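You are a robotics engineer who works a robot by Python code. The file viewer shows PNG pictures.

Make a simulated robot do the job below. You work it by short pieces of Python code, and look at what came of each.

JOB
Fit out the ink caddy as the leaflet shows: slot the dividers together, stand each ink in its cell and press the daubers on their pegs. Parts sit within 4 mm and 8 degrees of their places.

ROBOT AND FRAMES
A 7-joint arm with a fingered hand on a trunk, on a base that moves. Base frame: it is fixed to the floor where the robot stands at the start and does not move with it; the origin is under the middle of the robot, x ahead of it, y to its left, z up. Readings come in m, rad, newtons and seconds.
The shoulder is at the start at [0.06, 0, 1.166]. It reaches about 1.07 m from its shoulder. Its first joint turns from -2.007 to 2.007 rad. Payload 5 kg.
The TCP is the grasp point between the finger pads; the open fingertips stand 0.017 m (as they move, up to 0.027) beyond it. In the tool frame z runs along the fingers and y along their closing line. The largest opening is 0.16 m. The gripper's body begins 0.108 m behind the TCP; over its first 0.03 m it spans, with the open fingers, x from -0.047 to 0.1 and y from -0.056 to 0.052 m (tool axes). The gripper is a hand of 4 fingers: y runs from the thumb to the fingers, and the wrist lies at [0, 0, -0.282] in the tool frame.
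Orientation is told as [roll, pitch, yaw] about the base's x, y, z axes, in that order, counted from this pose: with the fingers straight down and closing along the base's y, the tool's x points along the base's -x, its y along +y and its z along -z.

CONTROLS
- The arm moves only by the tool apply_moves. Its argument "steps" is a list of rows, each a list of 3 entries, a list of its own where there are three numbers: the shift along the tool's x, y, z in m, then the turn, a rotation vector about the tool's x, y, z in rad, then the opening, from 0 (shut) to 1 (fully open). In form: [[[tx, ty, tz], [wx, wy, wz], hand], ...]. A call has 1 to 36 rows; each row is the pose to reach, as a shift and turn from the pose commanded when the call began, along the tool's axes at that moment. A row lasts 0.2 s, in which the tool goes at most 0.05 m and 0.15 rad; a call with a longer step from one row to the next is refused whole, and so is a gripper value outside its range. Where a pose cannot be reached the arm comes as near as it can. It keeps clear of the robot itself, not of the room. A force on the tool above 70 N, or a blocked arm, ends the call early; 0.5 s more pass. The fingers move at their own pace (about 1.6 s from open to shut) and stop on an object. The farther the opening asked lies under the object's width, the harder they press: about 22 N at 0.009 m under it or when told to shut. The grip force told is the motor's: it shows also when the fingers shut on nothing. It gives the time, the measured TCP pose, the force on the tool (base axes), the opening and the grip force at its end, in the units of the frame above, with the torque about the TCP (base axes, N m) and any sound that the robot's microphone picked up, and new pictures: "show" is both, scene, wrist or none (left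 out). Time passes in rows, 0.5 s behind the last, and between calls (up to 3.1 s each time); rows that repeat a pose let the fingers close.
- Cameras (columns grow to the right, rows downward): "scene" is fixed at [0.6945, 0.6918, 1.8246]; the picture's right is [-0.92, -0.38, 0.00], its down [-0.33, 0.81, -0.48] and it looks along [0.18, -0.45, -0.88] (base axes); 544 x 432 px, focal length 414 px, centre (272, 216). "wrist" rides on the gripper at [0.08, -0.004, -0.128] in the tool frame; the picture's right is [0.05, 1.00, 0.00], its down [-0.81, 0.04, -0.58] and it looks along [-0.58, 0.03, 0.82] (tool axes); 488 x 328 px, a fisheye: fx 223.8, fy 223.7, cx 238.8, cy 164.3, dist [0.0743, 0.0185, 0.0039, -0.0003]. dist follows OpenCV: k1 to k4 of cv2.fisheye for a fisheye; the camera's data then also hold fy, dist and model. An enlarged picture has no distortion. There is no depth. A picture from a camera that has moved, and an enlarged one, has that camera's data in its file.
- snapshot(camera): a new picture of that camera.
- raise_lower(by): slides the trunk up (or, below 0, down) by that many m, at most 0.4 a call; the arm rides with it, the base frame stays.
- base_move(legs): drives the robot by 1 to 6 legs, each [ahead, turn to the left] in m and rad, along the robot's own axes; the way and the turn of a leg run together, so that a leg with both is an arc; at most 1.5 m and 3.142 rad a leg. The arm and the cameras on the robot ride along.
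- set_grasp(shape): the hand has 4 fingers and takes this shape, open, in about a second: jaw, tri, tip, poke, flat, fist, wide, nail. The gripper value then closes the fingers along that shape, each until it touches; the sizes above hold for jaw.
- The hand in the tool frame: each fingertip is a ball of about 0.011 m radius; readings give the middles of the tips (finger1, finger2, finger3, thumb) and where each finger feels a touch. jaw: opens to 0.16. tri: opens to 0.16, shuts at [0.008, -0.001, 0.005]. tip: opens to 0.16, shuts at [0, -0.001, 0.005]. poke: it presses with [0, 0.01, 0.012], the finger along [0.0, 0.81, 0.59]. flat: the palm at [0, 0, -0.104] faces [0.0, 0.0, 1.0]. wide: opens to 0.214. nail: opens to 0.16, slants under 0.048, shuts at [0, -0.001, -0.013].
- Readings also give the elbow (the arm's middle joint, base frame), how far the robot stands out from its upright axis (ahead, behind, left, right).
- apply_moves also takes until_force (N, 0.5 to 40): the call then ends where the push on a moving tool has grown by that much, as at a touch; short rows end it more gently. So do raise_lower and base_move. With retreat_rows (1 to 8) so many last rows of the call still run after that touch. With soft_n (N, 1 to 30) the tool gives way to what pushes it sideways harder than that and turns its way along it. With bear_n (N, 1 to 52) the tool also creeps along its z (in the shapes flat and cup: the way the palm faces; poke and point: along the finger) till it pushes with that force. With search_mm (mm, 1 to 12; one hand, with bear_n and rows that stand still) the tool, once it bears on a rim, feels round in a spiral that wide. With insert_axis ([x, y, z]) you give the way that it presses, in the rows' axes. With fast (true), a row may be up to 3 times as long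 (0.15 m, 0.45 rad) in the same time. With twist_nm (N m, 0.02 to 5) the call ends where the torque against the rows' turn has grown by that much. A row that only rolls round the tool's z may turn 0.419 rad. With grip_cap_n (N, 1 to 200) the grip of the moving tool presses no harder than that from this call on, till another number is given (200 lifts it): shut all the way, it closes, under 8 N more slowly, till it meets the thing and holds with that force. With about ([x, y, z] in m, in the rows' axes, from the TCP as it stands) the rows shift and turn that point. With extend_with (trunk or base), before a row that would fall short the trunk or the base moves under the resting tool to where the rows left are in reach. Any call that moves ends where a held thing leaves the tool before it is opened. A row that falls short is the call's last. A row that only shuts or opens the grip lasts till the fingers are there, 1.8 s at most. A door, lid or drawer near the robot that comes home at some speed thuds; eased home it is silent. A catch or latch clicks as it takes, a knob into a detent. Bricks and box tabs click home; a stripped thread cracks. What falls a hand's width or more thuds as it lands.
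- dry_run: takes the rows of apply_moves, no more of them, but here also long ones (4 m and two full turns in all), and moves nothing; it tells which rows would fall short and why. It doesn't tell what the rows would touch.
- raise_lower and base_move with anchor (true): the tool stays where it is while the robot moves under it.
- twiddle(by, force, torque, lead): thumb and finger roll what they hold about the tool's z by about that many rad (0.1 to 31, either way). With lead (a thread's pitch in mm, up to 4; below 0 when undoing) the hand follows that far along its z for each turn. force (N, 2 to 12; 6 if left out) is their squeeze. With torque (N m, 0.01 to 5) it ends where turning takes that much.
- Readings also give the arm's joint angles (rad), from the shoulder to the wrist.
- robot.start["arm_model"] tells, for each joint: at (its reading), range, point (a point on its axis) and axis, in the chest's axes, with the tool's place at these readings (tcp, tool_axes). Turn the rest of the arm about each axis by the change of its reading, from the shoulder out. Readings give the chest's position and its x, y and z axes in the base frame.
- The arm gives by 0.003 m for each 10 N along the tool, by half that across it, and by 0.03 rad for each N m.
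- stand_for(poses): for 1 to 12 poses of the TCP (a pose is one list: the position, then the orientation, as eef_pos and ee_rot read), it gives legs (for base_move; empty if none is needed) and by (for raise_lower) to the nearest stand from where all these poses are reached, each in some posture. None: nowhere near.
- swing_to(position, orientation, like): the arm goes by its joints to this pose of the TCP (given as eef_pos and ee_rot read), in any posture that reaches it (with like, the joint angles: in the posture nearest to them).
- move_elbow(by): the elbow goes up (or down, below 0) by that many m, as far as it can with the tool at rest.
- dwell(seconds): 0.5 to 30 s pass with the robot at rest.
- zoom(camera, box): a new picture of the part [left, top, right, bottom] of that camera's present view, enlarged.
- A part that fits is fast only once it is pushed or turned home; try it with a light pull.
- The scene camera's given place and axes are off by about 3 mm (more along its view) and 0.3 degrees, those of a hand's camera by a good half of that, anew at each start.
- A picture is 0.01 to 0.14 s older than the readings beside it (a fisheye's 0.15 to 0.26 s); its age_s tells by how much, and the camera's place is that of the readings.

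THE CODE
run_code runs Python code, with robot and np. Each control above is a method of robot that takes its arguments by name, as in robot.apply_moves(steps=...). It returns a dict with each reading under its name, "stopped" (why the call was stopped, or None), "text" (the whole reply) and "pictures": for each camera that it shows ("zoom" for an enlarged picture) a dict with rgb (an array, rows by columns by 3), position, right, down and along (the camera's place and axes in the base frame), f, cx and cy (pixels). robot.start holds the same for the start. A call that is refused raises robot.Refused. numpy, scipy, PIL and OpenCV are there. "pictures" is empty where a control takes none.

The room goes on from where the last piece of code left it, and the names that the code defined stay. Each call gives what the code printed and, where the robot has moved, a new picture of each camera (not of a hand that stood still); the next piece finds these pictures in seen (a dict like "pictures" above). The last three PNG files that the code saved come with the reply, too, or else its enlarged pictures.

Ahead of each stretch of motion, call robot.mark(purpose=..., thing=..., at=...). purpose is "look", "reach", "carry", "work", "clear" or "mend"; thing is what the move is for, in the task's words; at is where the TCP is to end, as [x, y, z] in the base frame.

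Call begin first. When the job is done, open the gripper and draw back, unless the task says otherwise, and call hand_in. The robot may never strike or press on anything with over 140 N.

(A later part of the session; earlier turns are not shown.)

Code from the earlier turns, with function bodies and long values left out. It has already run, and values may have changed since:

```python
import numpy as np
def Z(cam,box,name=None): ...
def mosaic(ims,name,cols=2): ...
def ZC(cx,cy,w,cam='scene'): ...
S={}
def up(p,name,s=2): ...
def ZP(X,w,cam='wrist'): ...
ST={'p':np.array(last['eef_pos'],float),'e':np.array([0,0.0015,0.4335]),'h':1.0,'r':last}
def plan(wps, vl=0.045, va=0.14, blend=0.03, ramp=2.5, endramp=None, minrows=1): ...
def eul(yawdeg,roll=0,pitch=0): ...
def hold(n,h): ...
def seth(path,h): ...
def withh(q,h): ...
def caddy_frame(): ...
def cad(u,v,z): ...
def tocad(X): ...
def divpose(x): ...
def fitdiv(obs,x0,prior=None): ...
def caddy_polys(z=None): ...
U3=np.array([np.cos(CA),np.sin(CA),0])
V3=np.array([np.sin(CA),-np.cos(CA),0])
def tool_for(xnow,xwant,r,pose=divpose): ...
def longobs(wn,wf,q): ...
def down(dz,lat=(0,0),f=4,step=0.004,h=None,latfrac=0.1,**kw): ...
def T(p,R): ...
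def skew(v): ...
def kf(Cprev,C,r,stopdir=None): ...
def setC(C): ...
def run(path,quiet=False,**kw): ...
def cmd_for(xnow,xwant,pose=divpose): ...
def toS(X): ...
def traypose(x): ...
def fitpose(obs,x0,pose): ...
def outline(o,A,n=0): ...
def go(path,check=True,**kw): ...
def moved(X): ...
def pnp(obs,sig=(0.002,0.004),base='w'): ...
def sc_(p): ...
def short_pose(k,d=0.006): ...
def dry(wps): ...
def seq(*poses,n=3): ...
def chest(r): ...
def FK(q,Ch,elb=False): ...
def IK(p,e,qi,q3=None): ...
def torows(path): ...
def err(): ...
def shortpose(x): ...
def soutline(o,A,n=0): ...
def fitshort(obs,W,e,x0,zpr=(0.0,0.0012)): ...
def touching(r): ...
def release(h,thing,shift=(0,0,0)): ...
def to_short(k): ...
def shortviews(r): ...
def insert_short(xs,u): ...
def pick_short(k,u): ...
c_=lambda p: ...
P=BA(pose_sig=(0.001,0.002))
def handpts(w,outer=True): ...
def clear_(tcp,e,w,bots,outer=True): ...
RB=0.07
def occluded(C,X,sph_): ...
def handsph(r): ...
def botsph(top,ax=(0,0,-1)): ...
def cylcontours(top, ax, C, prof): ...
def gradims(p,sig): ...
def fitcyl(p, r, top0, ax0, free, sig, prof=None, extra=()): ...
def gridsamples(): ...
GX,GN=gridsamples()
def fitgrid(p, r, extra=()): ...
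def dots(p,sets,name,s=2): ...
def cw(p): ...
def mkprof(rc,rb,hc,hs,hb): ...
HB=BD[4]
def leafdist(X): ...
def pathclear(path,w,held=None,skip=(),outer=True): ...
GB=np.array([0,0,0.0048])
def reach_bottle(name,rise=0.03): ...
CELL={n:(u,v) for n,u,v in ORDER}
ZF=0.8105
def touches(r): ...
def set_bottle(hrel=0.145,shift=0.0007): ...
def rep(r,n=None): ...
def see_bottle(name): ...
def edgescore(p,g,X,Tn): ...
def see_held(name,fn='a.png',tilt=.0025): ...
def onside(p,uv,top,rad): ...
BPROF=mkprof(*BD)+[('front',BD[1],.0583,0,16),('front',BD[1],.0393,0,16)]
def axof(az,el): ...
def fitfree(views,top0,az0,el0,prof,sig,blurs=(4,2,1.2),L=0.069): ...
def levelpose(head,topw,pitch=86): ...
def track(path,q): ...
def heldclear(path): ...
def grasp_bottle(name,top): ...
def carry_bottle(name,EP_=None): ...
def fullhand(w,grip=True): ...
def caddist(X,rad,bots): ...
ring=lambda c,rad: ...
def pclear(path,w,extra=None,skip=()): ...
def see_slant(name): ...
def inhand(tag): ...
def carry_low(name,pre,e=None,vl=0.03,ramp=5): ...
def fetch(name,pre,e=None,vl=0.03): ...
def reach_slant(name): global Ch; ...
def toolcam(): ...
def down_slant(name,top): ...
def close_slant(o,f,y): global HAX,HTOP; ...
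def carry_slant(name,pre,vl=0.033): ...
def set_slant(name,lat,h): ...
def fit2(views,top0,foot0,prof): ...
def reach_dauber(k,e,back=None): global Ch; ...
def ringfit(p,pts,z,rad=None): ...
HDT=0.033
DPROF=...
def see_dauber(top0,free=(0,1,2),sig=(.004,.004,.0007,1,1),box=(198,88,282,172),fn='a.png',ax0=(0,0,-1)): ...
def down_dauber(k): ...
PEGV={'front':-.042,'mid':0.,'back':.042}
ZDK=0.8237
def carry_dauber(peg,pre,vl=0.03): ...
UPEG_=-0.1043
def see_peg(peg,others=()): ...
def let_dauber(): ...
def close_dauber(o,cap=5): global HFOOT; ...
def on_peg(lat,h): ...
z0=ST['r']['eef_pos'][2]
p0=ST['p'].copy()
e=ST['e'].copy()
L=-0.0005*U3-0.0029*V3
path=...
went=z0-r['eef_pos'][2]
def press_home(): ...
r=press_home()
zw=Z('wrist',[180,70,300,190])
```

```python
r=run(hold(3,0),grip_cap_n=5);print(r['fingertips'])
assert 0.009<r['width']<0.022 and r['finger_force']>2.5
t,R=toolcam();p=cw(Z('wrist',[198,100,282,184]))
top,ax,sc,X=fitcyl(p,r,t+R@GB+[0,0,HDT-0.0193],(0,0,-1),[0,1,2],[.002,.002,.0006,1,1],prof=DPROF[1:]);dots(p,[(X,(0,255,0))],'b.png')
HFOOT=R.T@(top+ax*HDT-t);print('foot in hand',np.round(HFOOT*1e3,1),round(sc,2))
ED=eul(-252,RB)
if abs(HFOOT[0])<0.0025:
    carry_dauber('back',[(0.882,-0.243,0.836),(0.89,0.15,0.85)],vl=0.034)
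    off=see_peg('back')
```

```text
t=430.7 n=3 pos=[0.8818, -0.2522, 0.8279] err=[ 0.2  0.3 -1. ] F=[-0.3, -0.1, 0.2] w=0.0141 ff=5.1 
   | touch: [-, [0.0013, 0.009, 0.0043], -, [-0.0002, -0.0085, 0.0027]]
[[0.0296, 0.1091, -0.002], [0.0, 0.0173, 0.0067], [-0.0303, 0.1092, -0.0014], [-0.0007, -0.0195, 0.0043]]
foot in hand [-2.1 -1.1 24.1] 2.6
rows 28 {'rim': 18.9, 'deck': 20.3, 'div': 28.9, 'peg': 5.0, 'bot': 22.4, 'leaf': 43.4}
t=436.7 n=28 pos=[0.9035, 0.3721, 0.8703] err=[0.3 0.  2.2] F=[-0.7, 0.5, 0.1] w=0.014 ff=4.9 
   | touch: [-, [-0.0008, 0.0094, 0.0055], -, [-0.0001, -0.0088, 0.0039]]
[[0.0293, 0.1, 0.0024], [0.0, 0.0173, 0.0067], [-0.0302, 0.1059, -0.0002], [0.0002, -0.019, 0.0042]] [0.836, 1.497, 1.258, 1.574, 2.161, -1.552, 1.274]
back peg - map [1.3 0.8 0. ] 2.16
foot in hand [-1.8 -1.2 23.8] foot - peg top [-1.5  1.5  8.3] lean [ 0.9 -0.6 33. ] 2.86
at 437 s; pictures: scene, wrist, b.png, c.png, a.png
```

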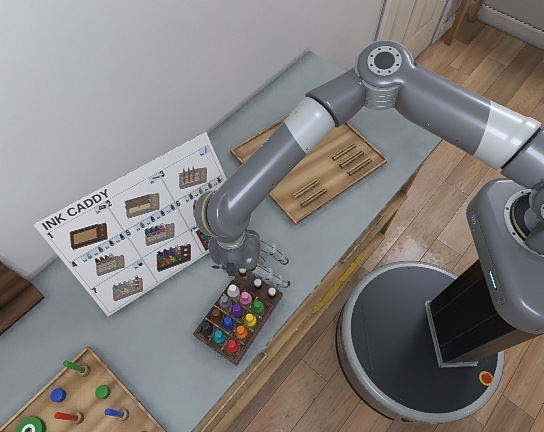

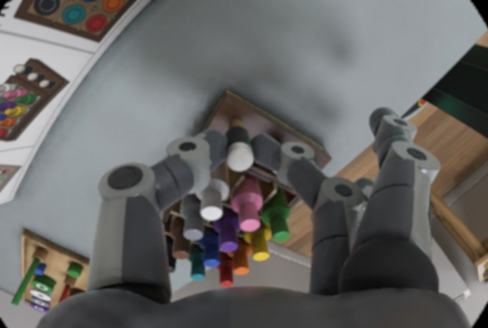

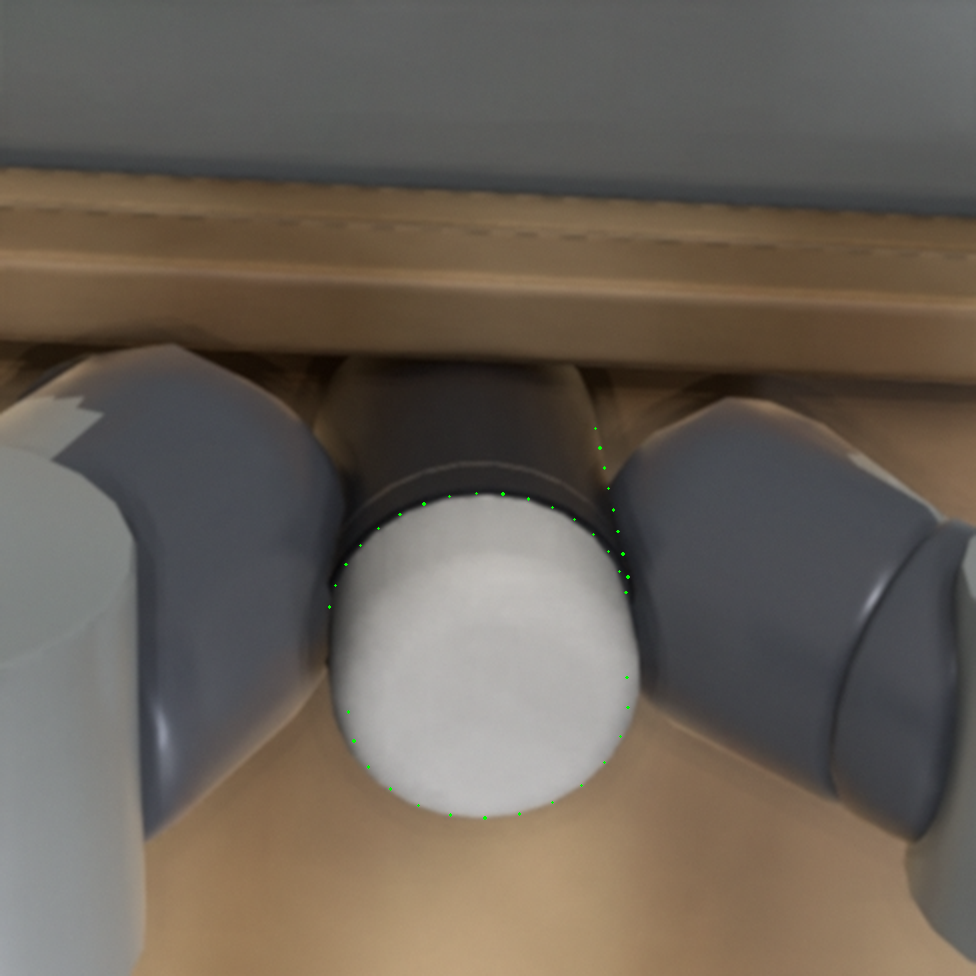

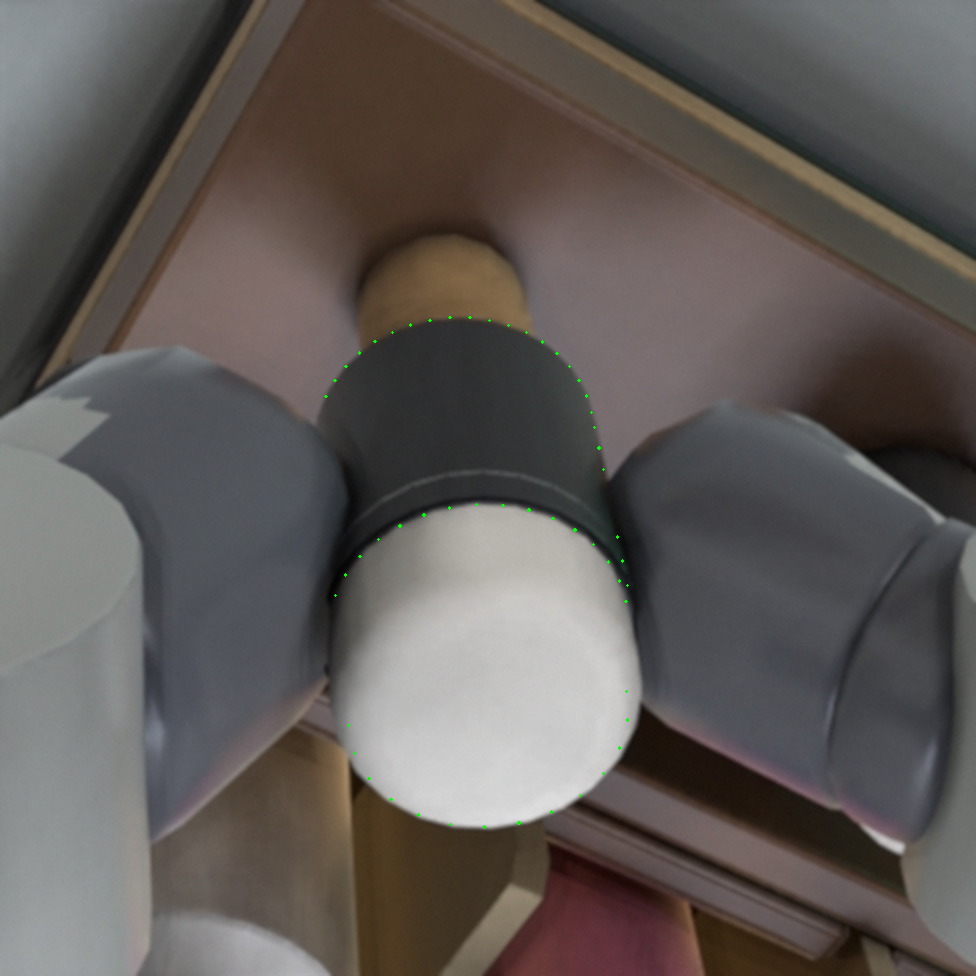

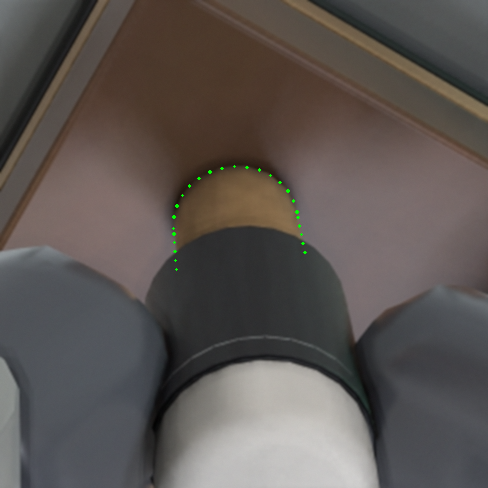

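```python
p0=ST['p'].copy();e=ST['e'].copy();L=0.0012*U3-0.002*V3
robot.mark(purpose='work',thing='dauber',at=(p0+L-[0,0,0.0235]).tolist())
r=go([np.r_[p0+L*f-[0,0,z],e,0] for f,z in((.7,.0015),(1,.0035),(1,.005))],until_force=2.5)
off=see_peg('back')
```

```text
t=437.8 n=3 pos=[0.9022, 0.3732, 0.8634] err=[ 0.7 -0.4 -0.2] F=[0.3, -0.4, -1.0] w=0.014 ff=4.9 
   | touch: [-, [-0.0001, 0.0087, 0.0048], -, [0.0005, -0.0099, 0.0036]]
back peg - map [0.6 0.5 0. ] 2.06
foot in hand [-1.8 -1.2 23.8] foot - peg top [-0.   0.   1.5] lean [ 1.  -0.7 33. ] 2.83
at 438 s; pictures: scene, wrist, c.png, a.png
```

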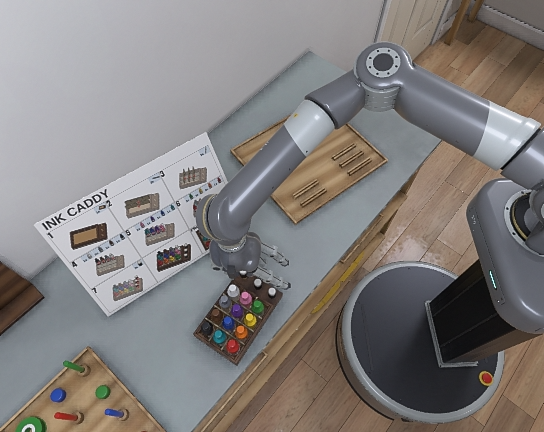

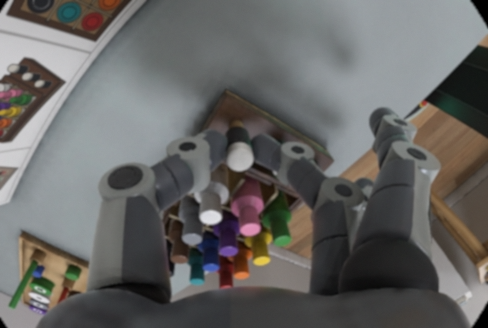

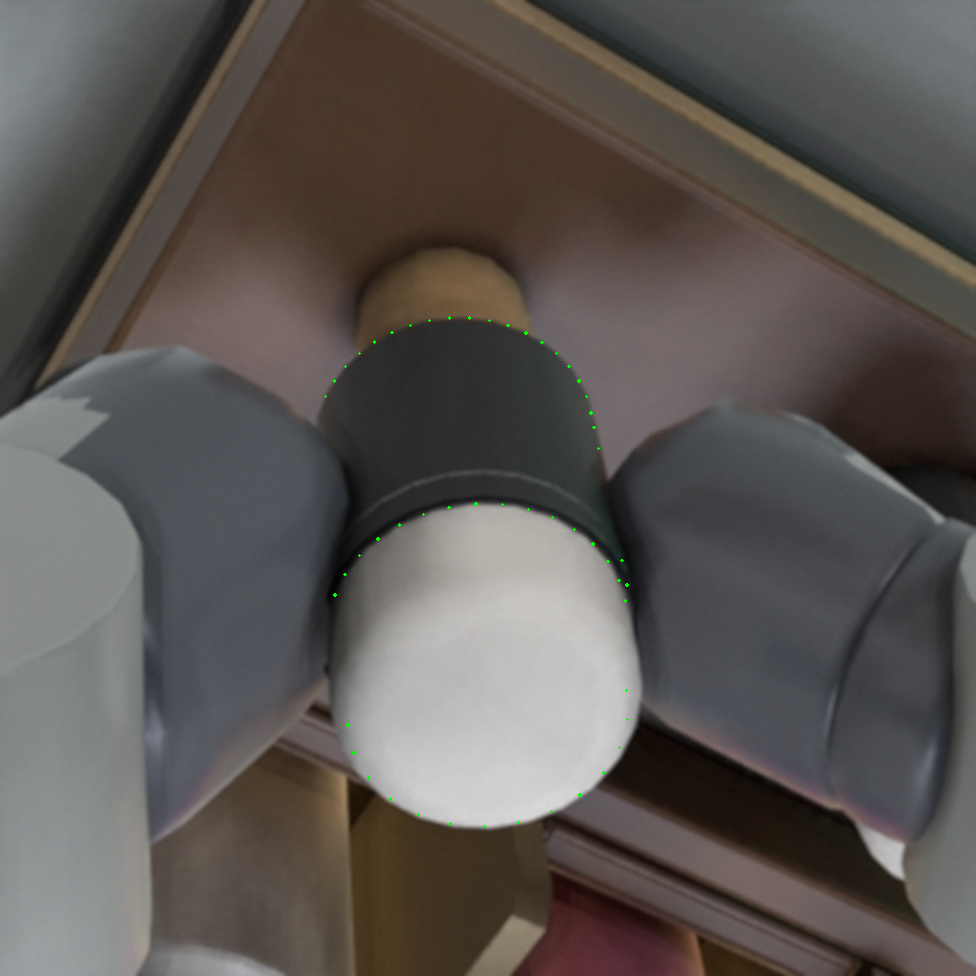

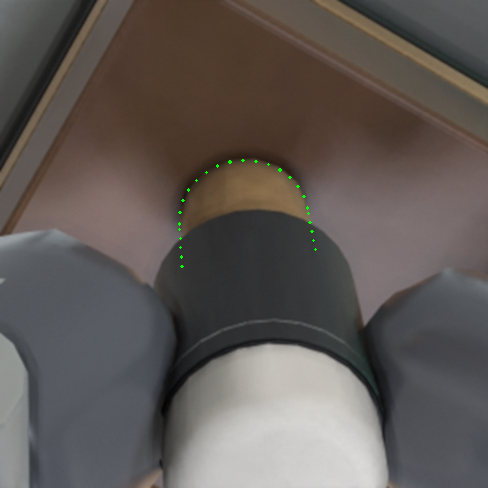

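```python
z0=ST['r']['eef_pos'][2];p0=ST['p'].copy();e=ST['e'].copy()
r=go([np.r_[p0-[0,0,z],e,0] for z in np.linspace(0.002,0.0155,7)],until_force=3.5);went=z0-r['eef_pos'][2];print('went',went)
if went>0.010: r=press_home()
zw=Z('wrist',[180,70,300,190]);up(zw,'a.png')
```

```text
t=439.6 n=7 pos=[0.902, 0.3734, 0.8485] err=[ 0.4 -0.2  0.5] F=[-0.7, 0.0, 0.0] w=0.014 ff=4.8 
   | touch: [-, [0.0005, 0.009, 0.0049], -, [-0.0005, -0.0086, 0.0038]]
went 0.014899999999999913
t=441.3 n=7 pos=[0.9014, 0.3744, 0.8438] err=[-0.2  0.8  4.7] F=[0.6, 0.1, 10.8] w=0.0133 ff=18.1 
   | touch: [-, [-0.0004, 0.009, 0.0046], -, [-0.0007, -0.0111, 0.0061]]
   | heard: snap
went 0.0047000000000000375 heard snap
at 441 s; pictures: scene, wrist, a.png
```

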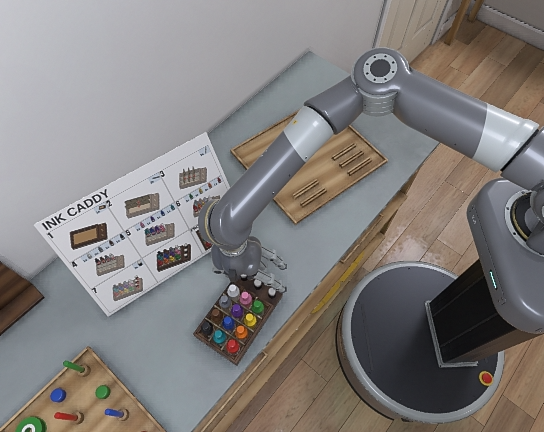

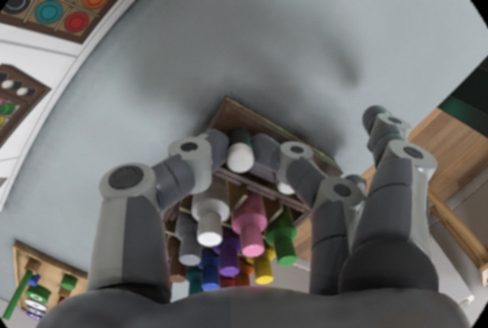

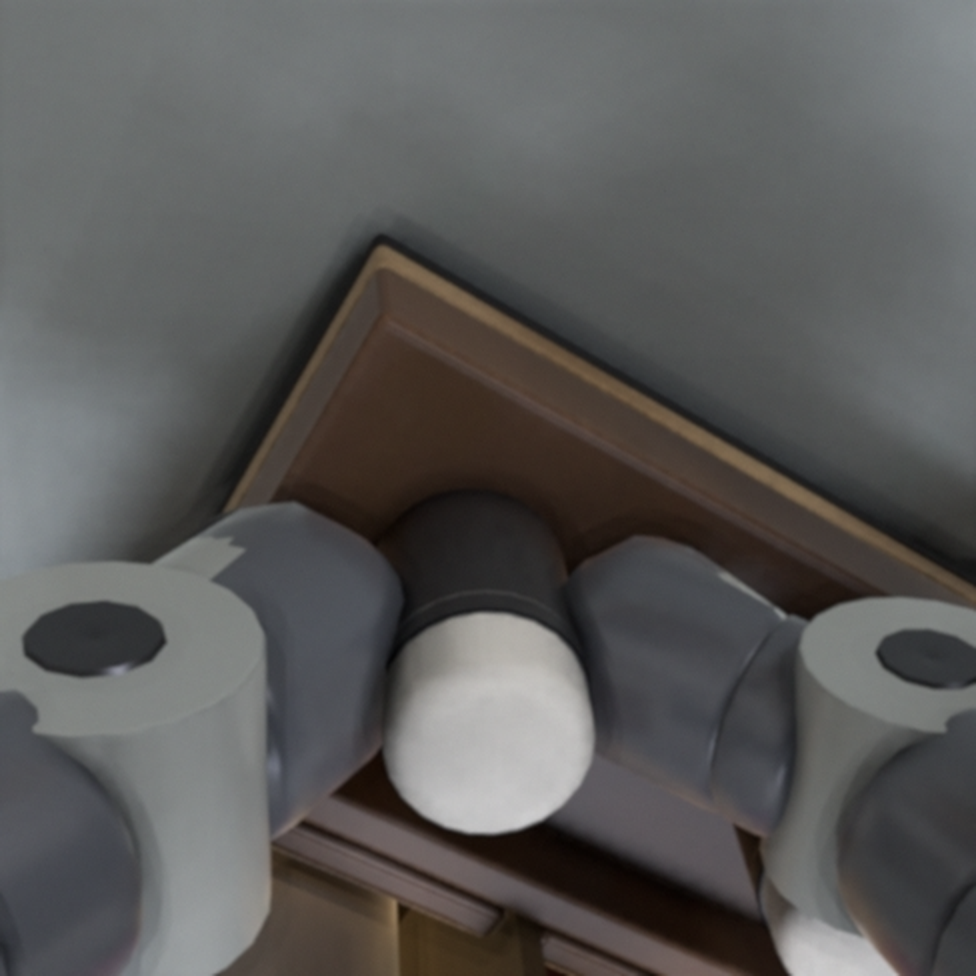

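```python
robot.mark(purpose='clear',thing='dauber',at=[0.81,0.2,1.0])
q=np.r_[ST['p']+[0,0,0.0055],ST['e'],0.16];r=run([q,q,q]);print(r['fingertips'],touches(r))
assert not any(abs(t[1])<0.016 for t in touches(r))
p0,e0=ST['p'].copy(),ST['e'].copy()
path=plan([(np.r_[p0[:2],0.93],e0,.16),(np.array([0.83,0.2,1.0]),e0,.16)],vl=0.035,blend=0.03,ramp=4,endramp=4)
for q in path: q[6]=0.16 if q[2]<0.925 else 1.0
Q=track(path,np.array(r['joint angles']));print(len(path),Q[:,3].max(),pclear(path[5:],.08)['leaf'])
r=go(path,grip_cap_n=200);print(r['fingertips'])
zs=ZC(238,316,116);up(zs,'a.png');s2=robot.snapshot(camera='scene')['pictures']['scene'];up(s2,'b.png')
```

```text
t=442.4 n=3 pos=[0.9012, 0.374, 0.8447] err=[-0.4  0.4 -0.1] F=[-0.1, 0.3, 1.1] w=0.0251 ff=0.2 
   | touch: [-, -, -, [-0.0082, -0.0278, 0.0191]]
[[0.0305, 0.1132, -0.0046], [-0.0006, 0.023, 0.0067], [-0.0299, 0.1136, -0.0059], [0.0001, -0.0242, 0.0039]] [array([-0.0082, -0.0278,  0.0191])]
12 2.00096253299505 77.0
t=445.2 n=12 pos=[0.8305, 0.1993, 1.0011] err=[ 0.5 -0.7  1.1] F=[-0.4, 0.2, 0.1] w=0.1593 ff=0.0 
[[0.0301, 0.1248, -0.0156], [-0.0003, 0.0909, 0.0059], [-0.0299, 0.125, -0.0149], [-0.0001, -0.0928, 0.0035]]
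at 445 s; pictures: scene, wrist, a.png, b.png
```

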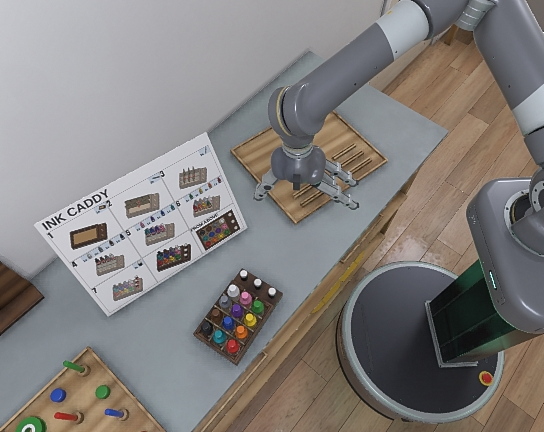

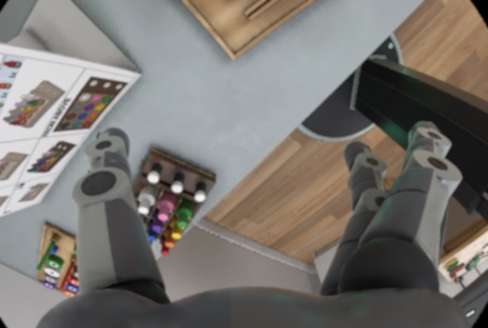

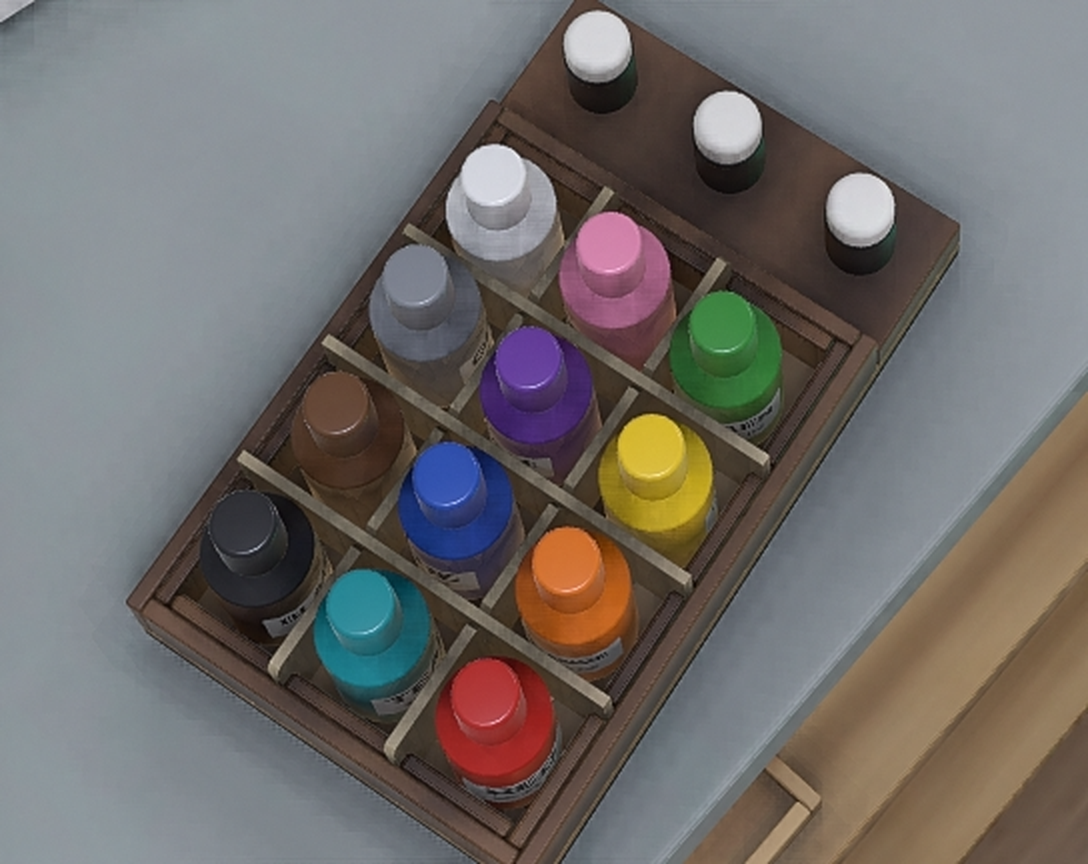

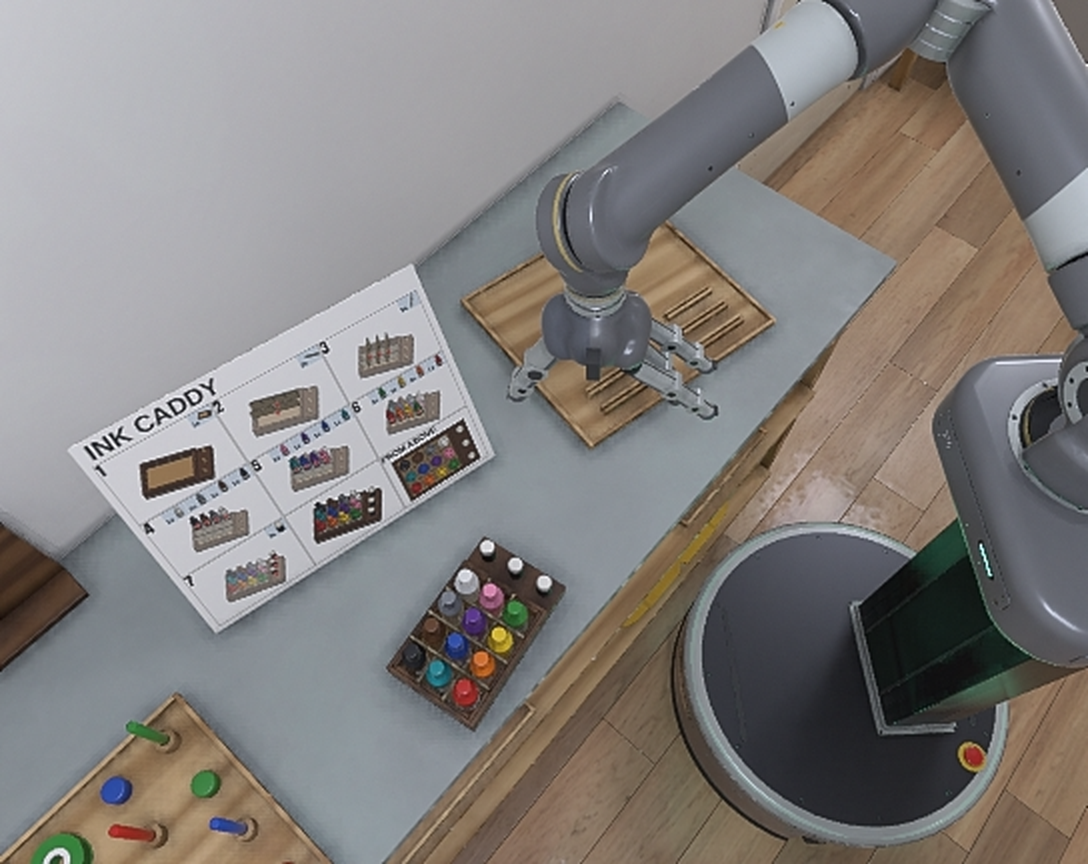

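```python
r=ST['r'];ims=[]
for k,(u,v) in CELL.items():
    c=cad(u,v,ZF+HB);ps=sc_(ZP(c-[0,0,.01],40,'scene'))
    prof_=[BPROF[i] for i in(2,3,4,5,6)]
    tp,a_,s_,X=fitcyl(ps,r,c,(0,0,-1),[0,1],[.004,.004,1,1,1],prof=prof_)
    print(k,np.round((tocad(tp)-tocad(c))[:2]*1e3,1),round(s_,2));ims.append(dots(ps,[(X,(0,255,0))],None,1)[::2,::2])
for k,v in PEGV.items():
    c=cad(UPEG_,v,ZDK+HDT);ps=sc_(ZP(c-[0,0,.01],40,'scene'))
    tp,a_,s_,X=fitcyl(ps,r,c,(0,0,-1),[0,1],[.004,.004,1,1,1],prof=DPROF)
    print('dauber',k,np.round((tocad(tp)-tocad(c))[:2]*1e3,1),round(s_,2));ims.append(dots(ps,[(X,(0,255,0))],None,1)[::2,::2])
mosaic(ims,'a.png',cols=4)
up(ZC(216,230,64),'b.png')
ps=sc_(ZC(238,316,116));dots(ps,[(GX,(255,0,0))],'c.png')
```

```text
white [1.9 1. ] 2.65
grey [-1.7  2.2] 2.4
brown [-0.5 -0.5] 2.35
black [-0.3  1.1] 2.32
pink [0.7 1.8] 2.57
purple [0.3 1.7] 2.61
blue [-0.8  2.1] 2.65
teal [-0.2  1.4] 2.52
green [2.5 2. ] 2.46
yellow [ 2.1 -0.4] 2.69
orange [0.5 1.2] 2.59
red [ 0.9 -0.5] 2.44
dauber front [0.6 0.1] 2.54
dauber mid [0.7 0.1] 2.5
dauber back [0.5 0.1] 2.57
at 445 s; pictures: a.png, b.png, c.png
```

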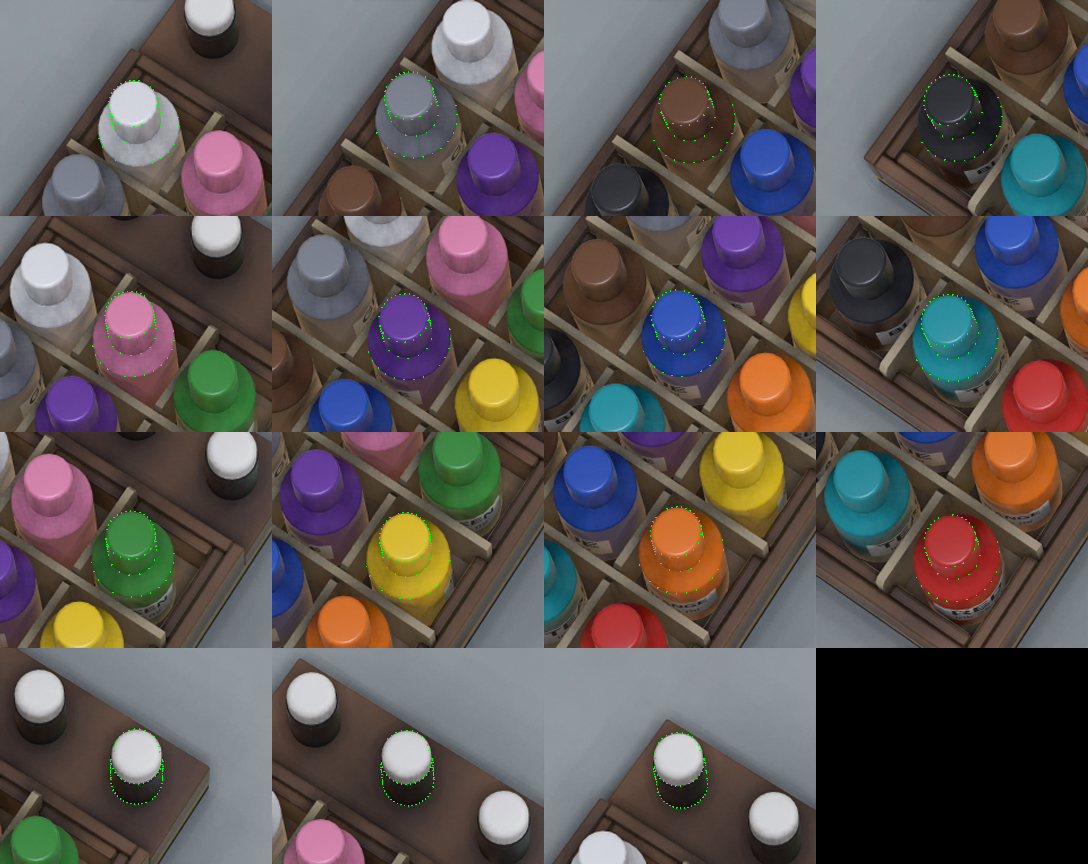

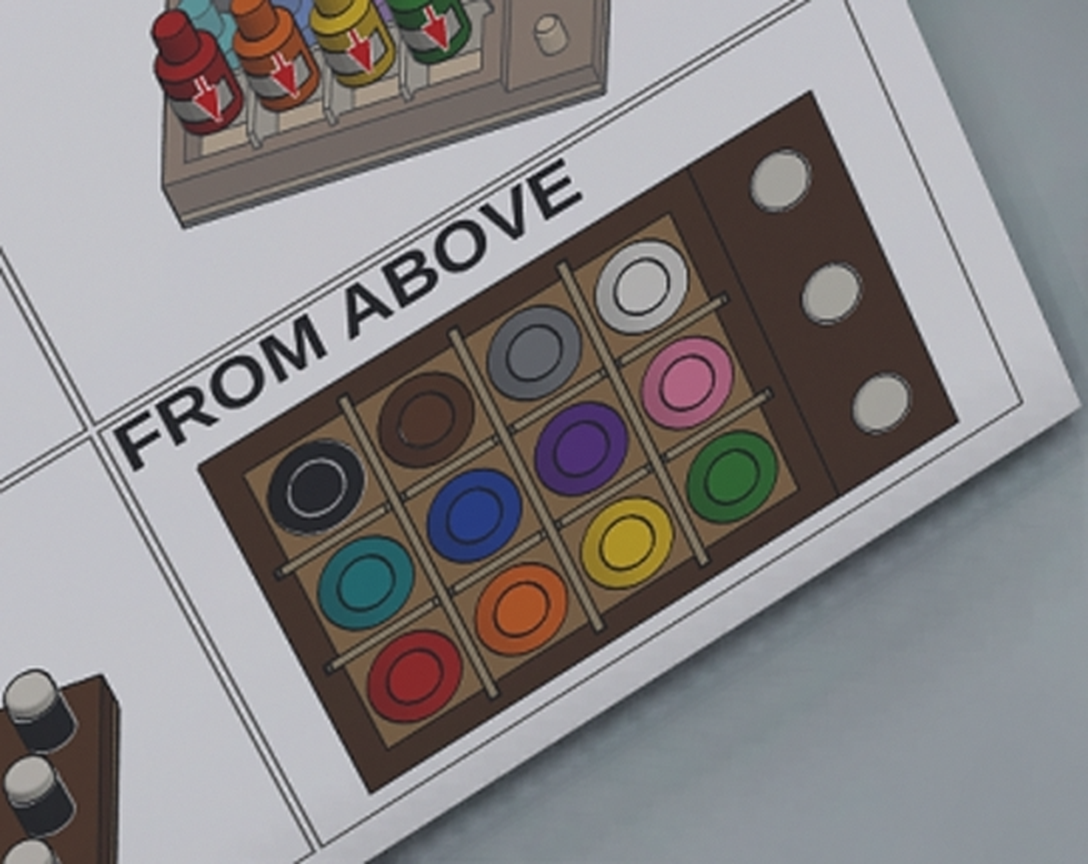

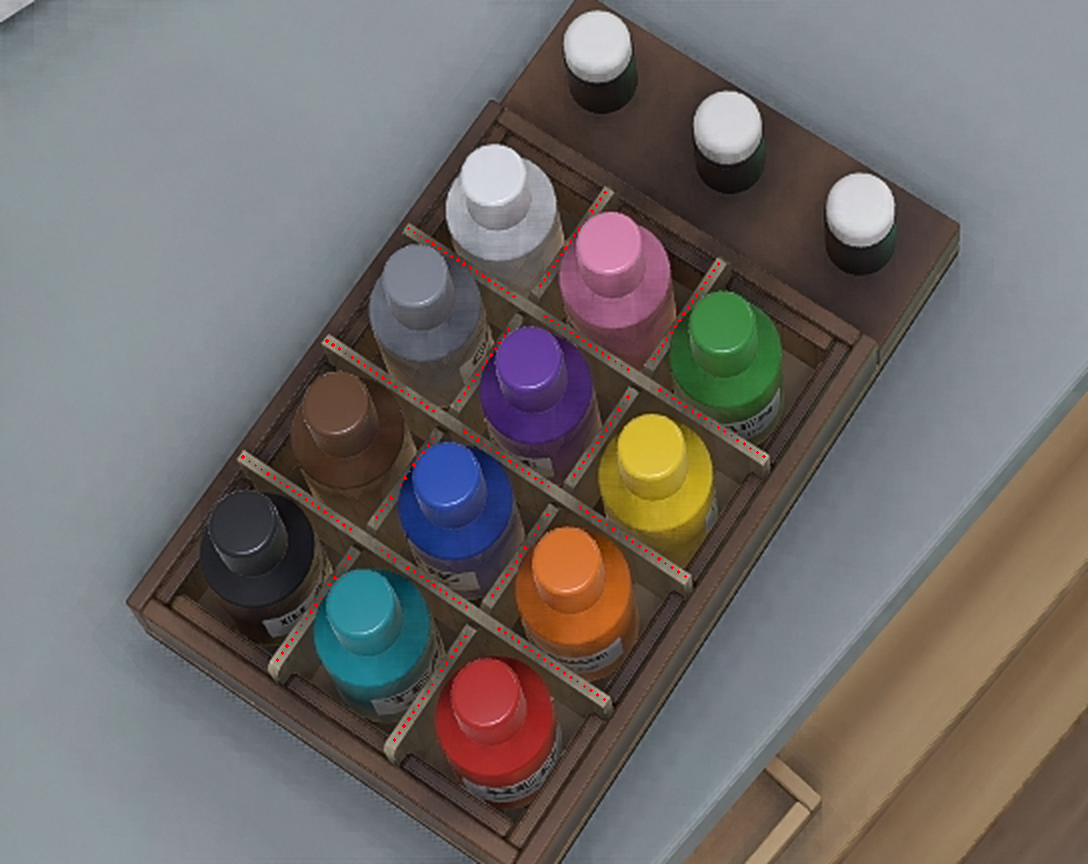

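Request:
hand_in()

```text
Handed in.
```

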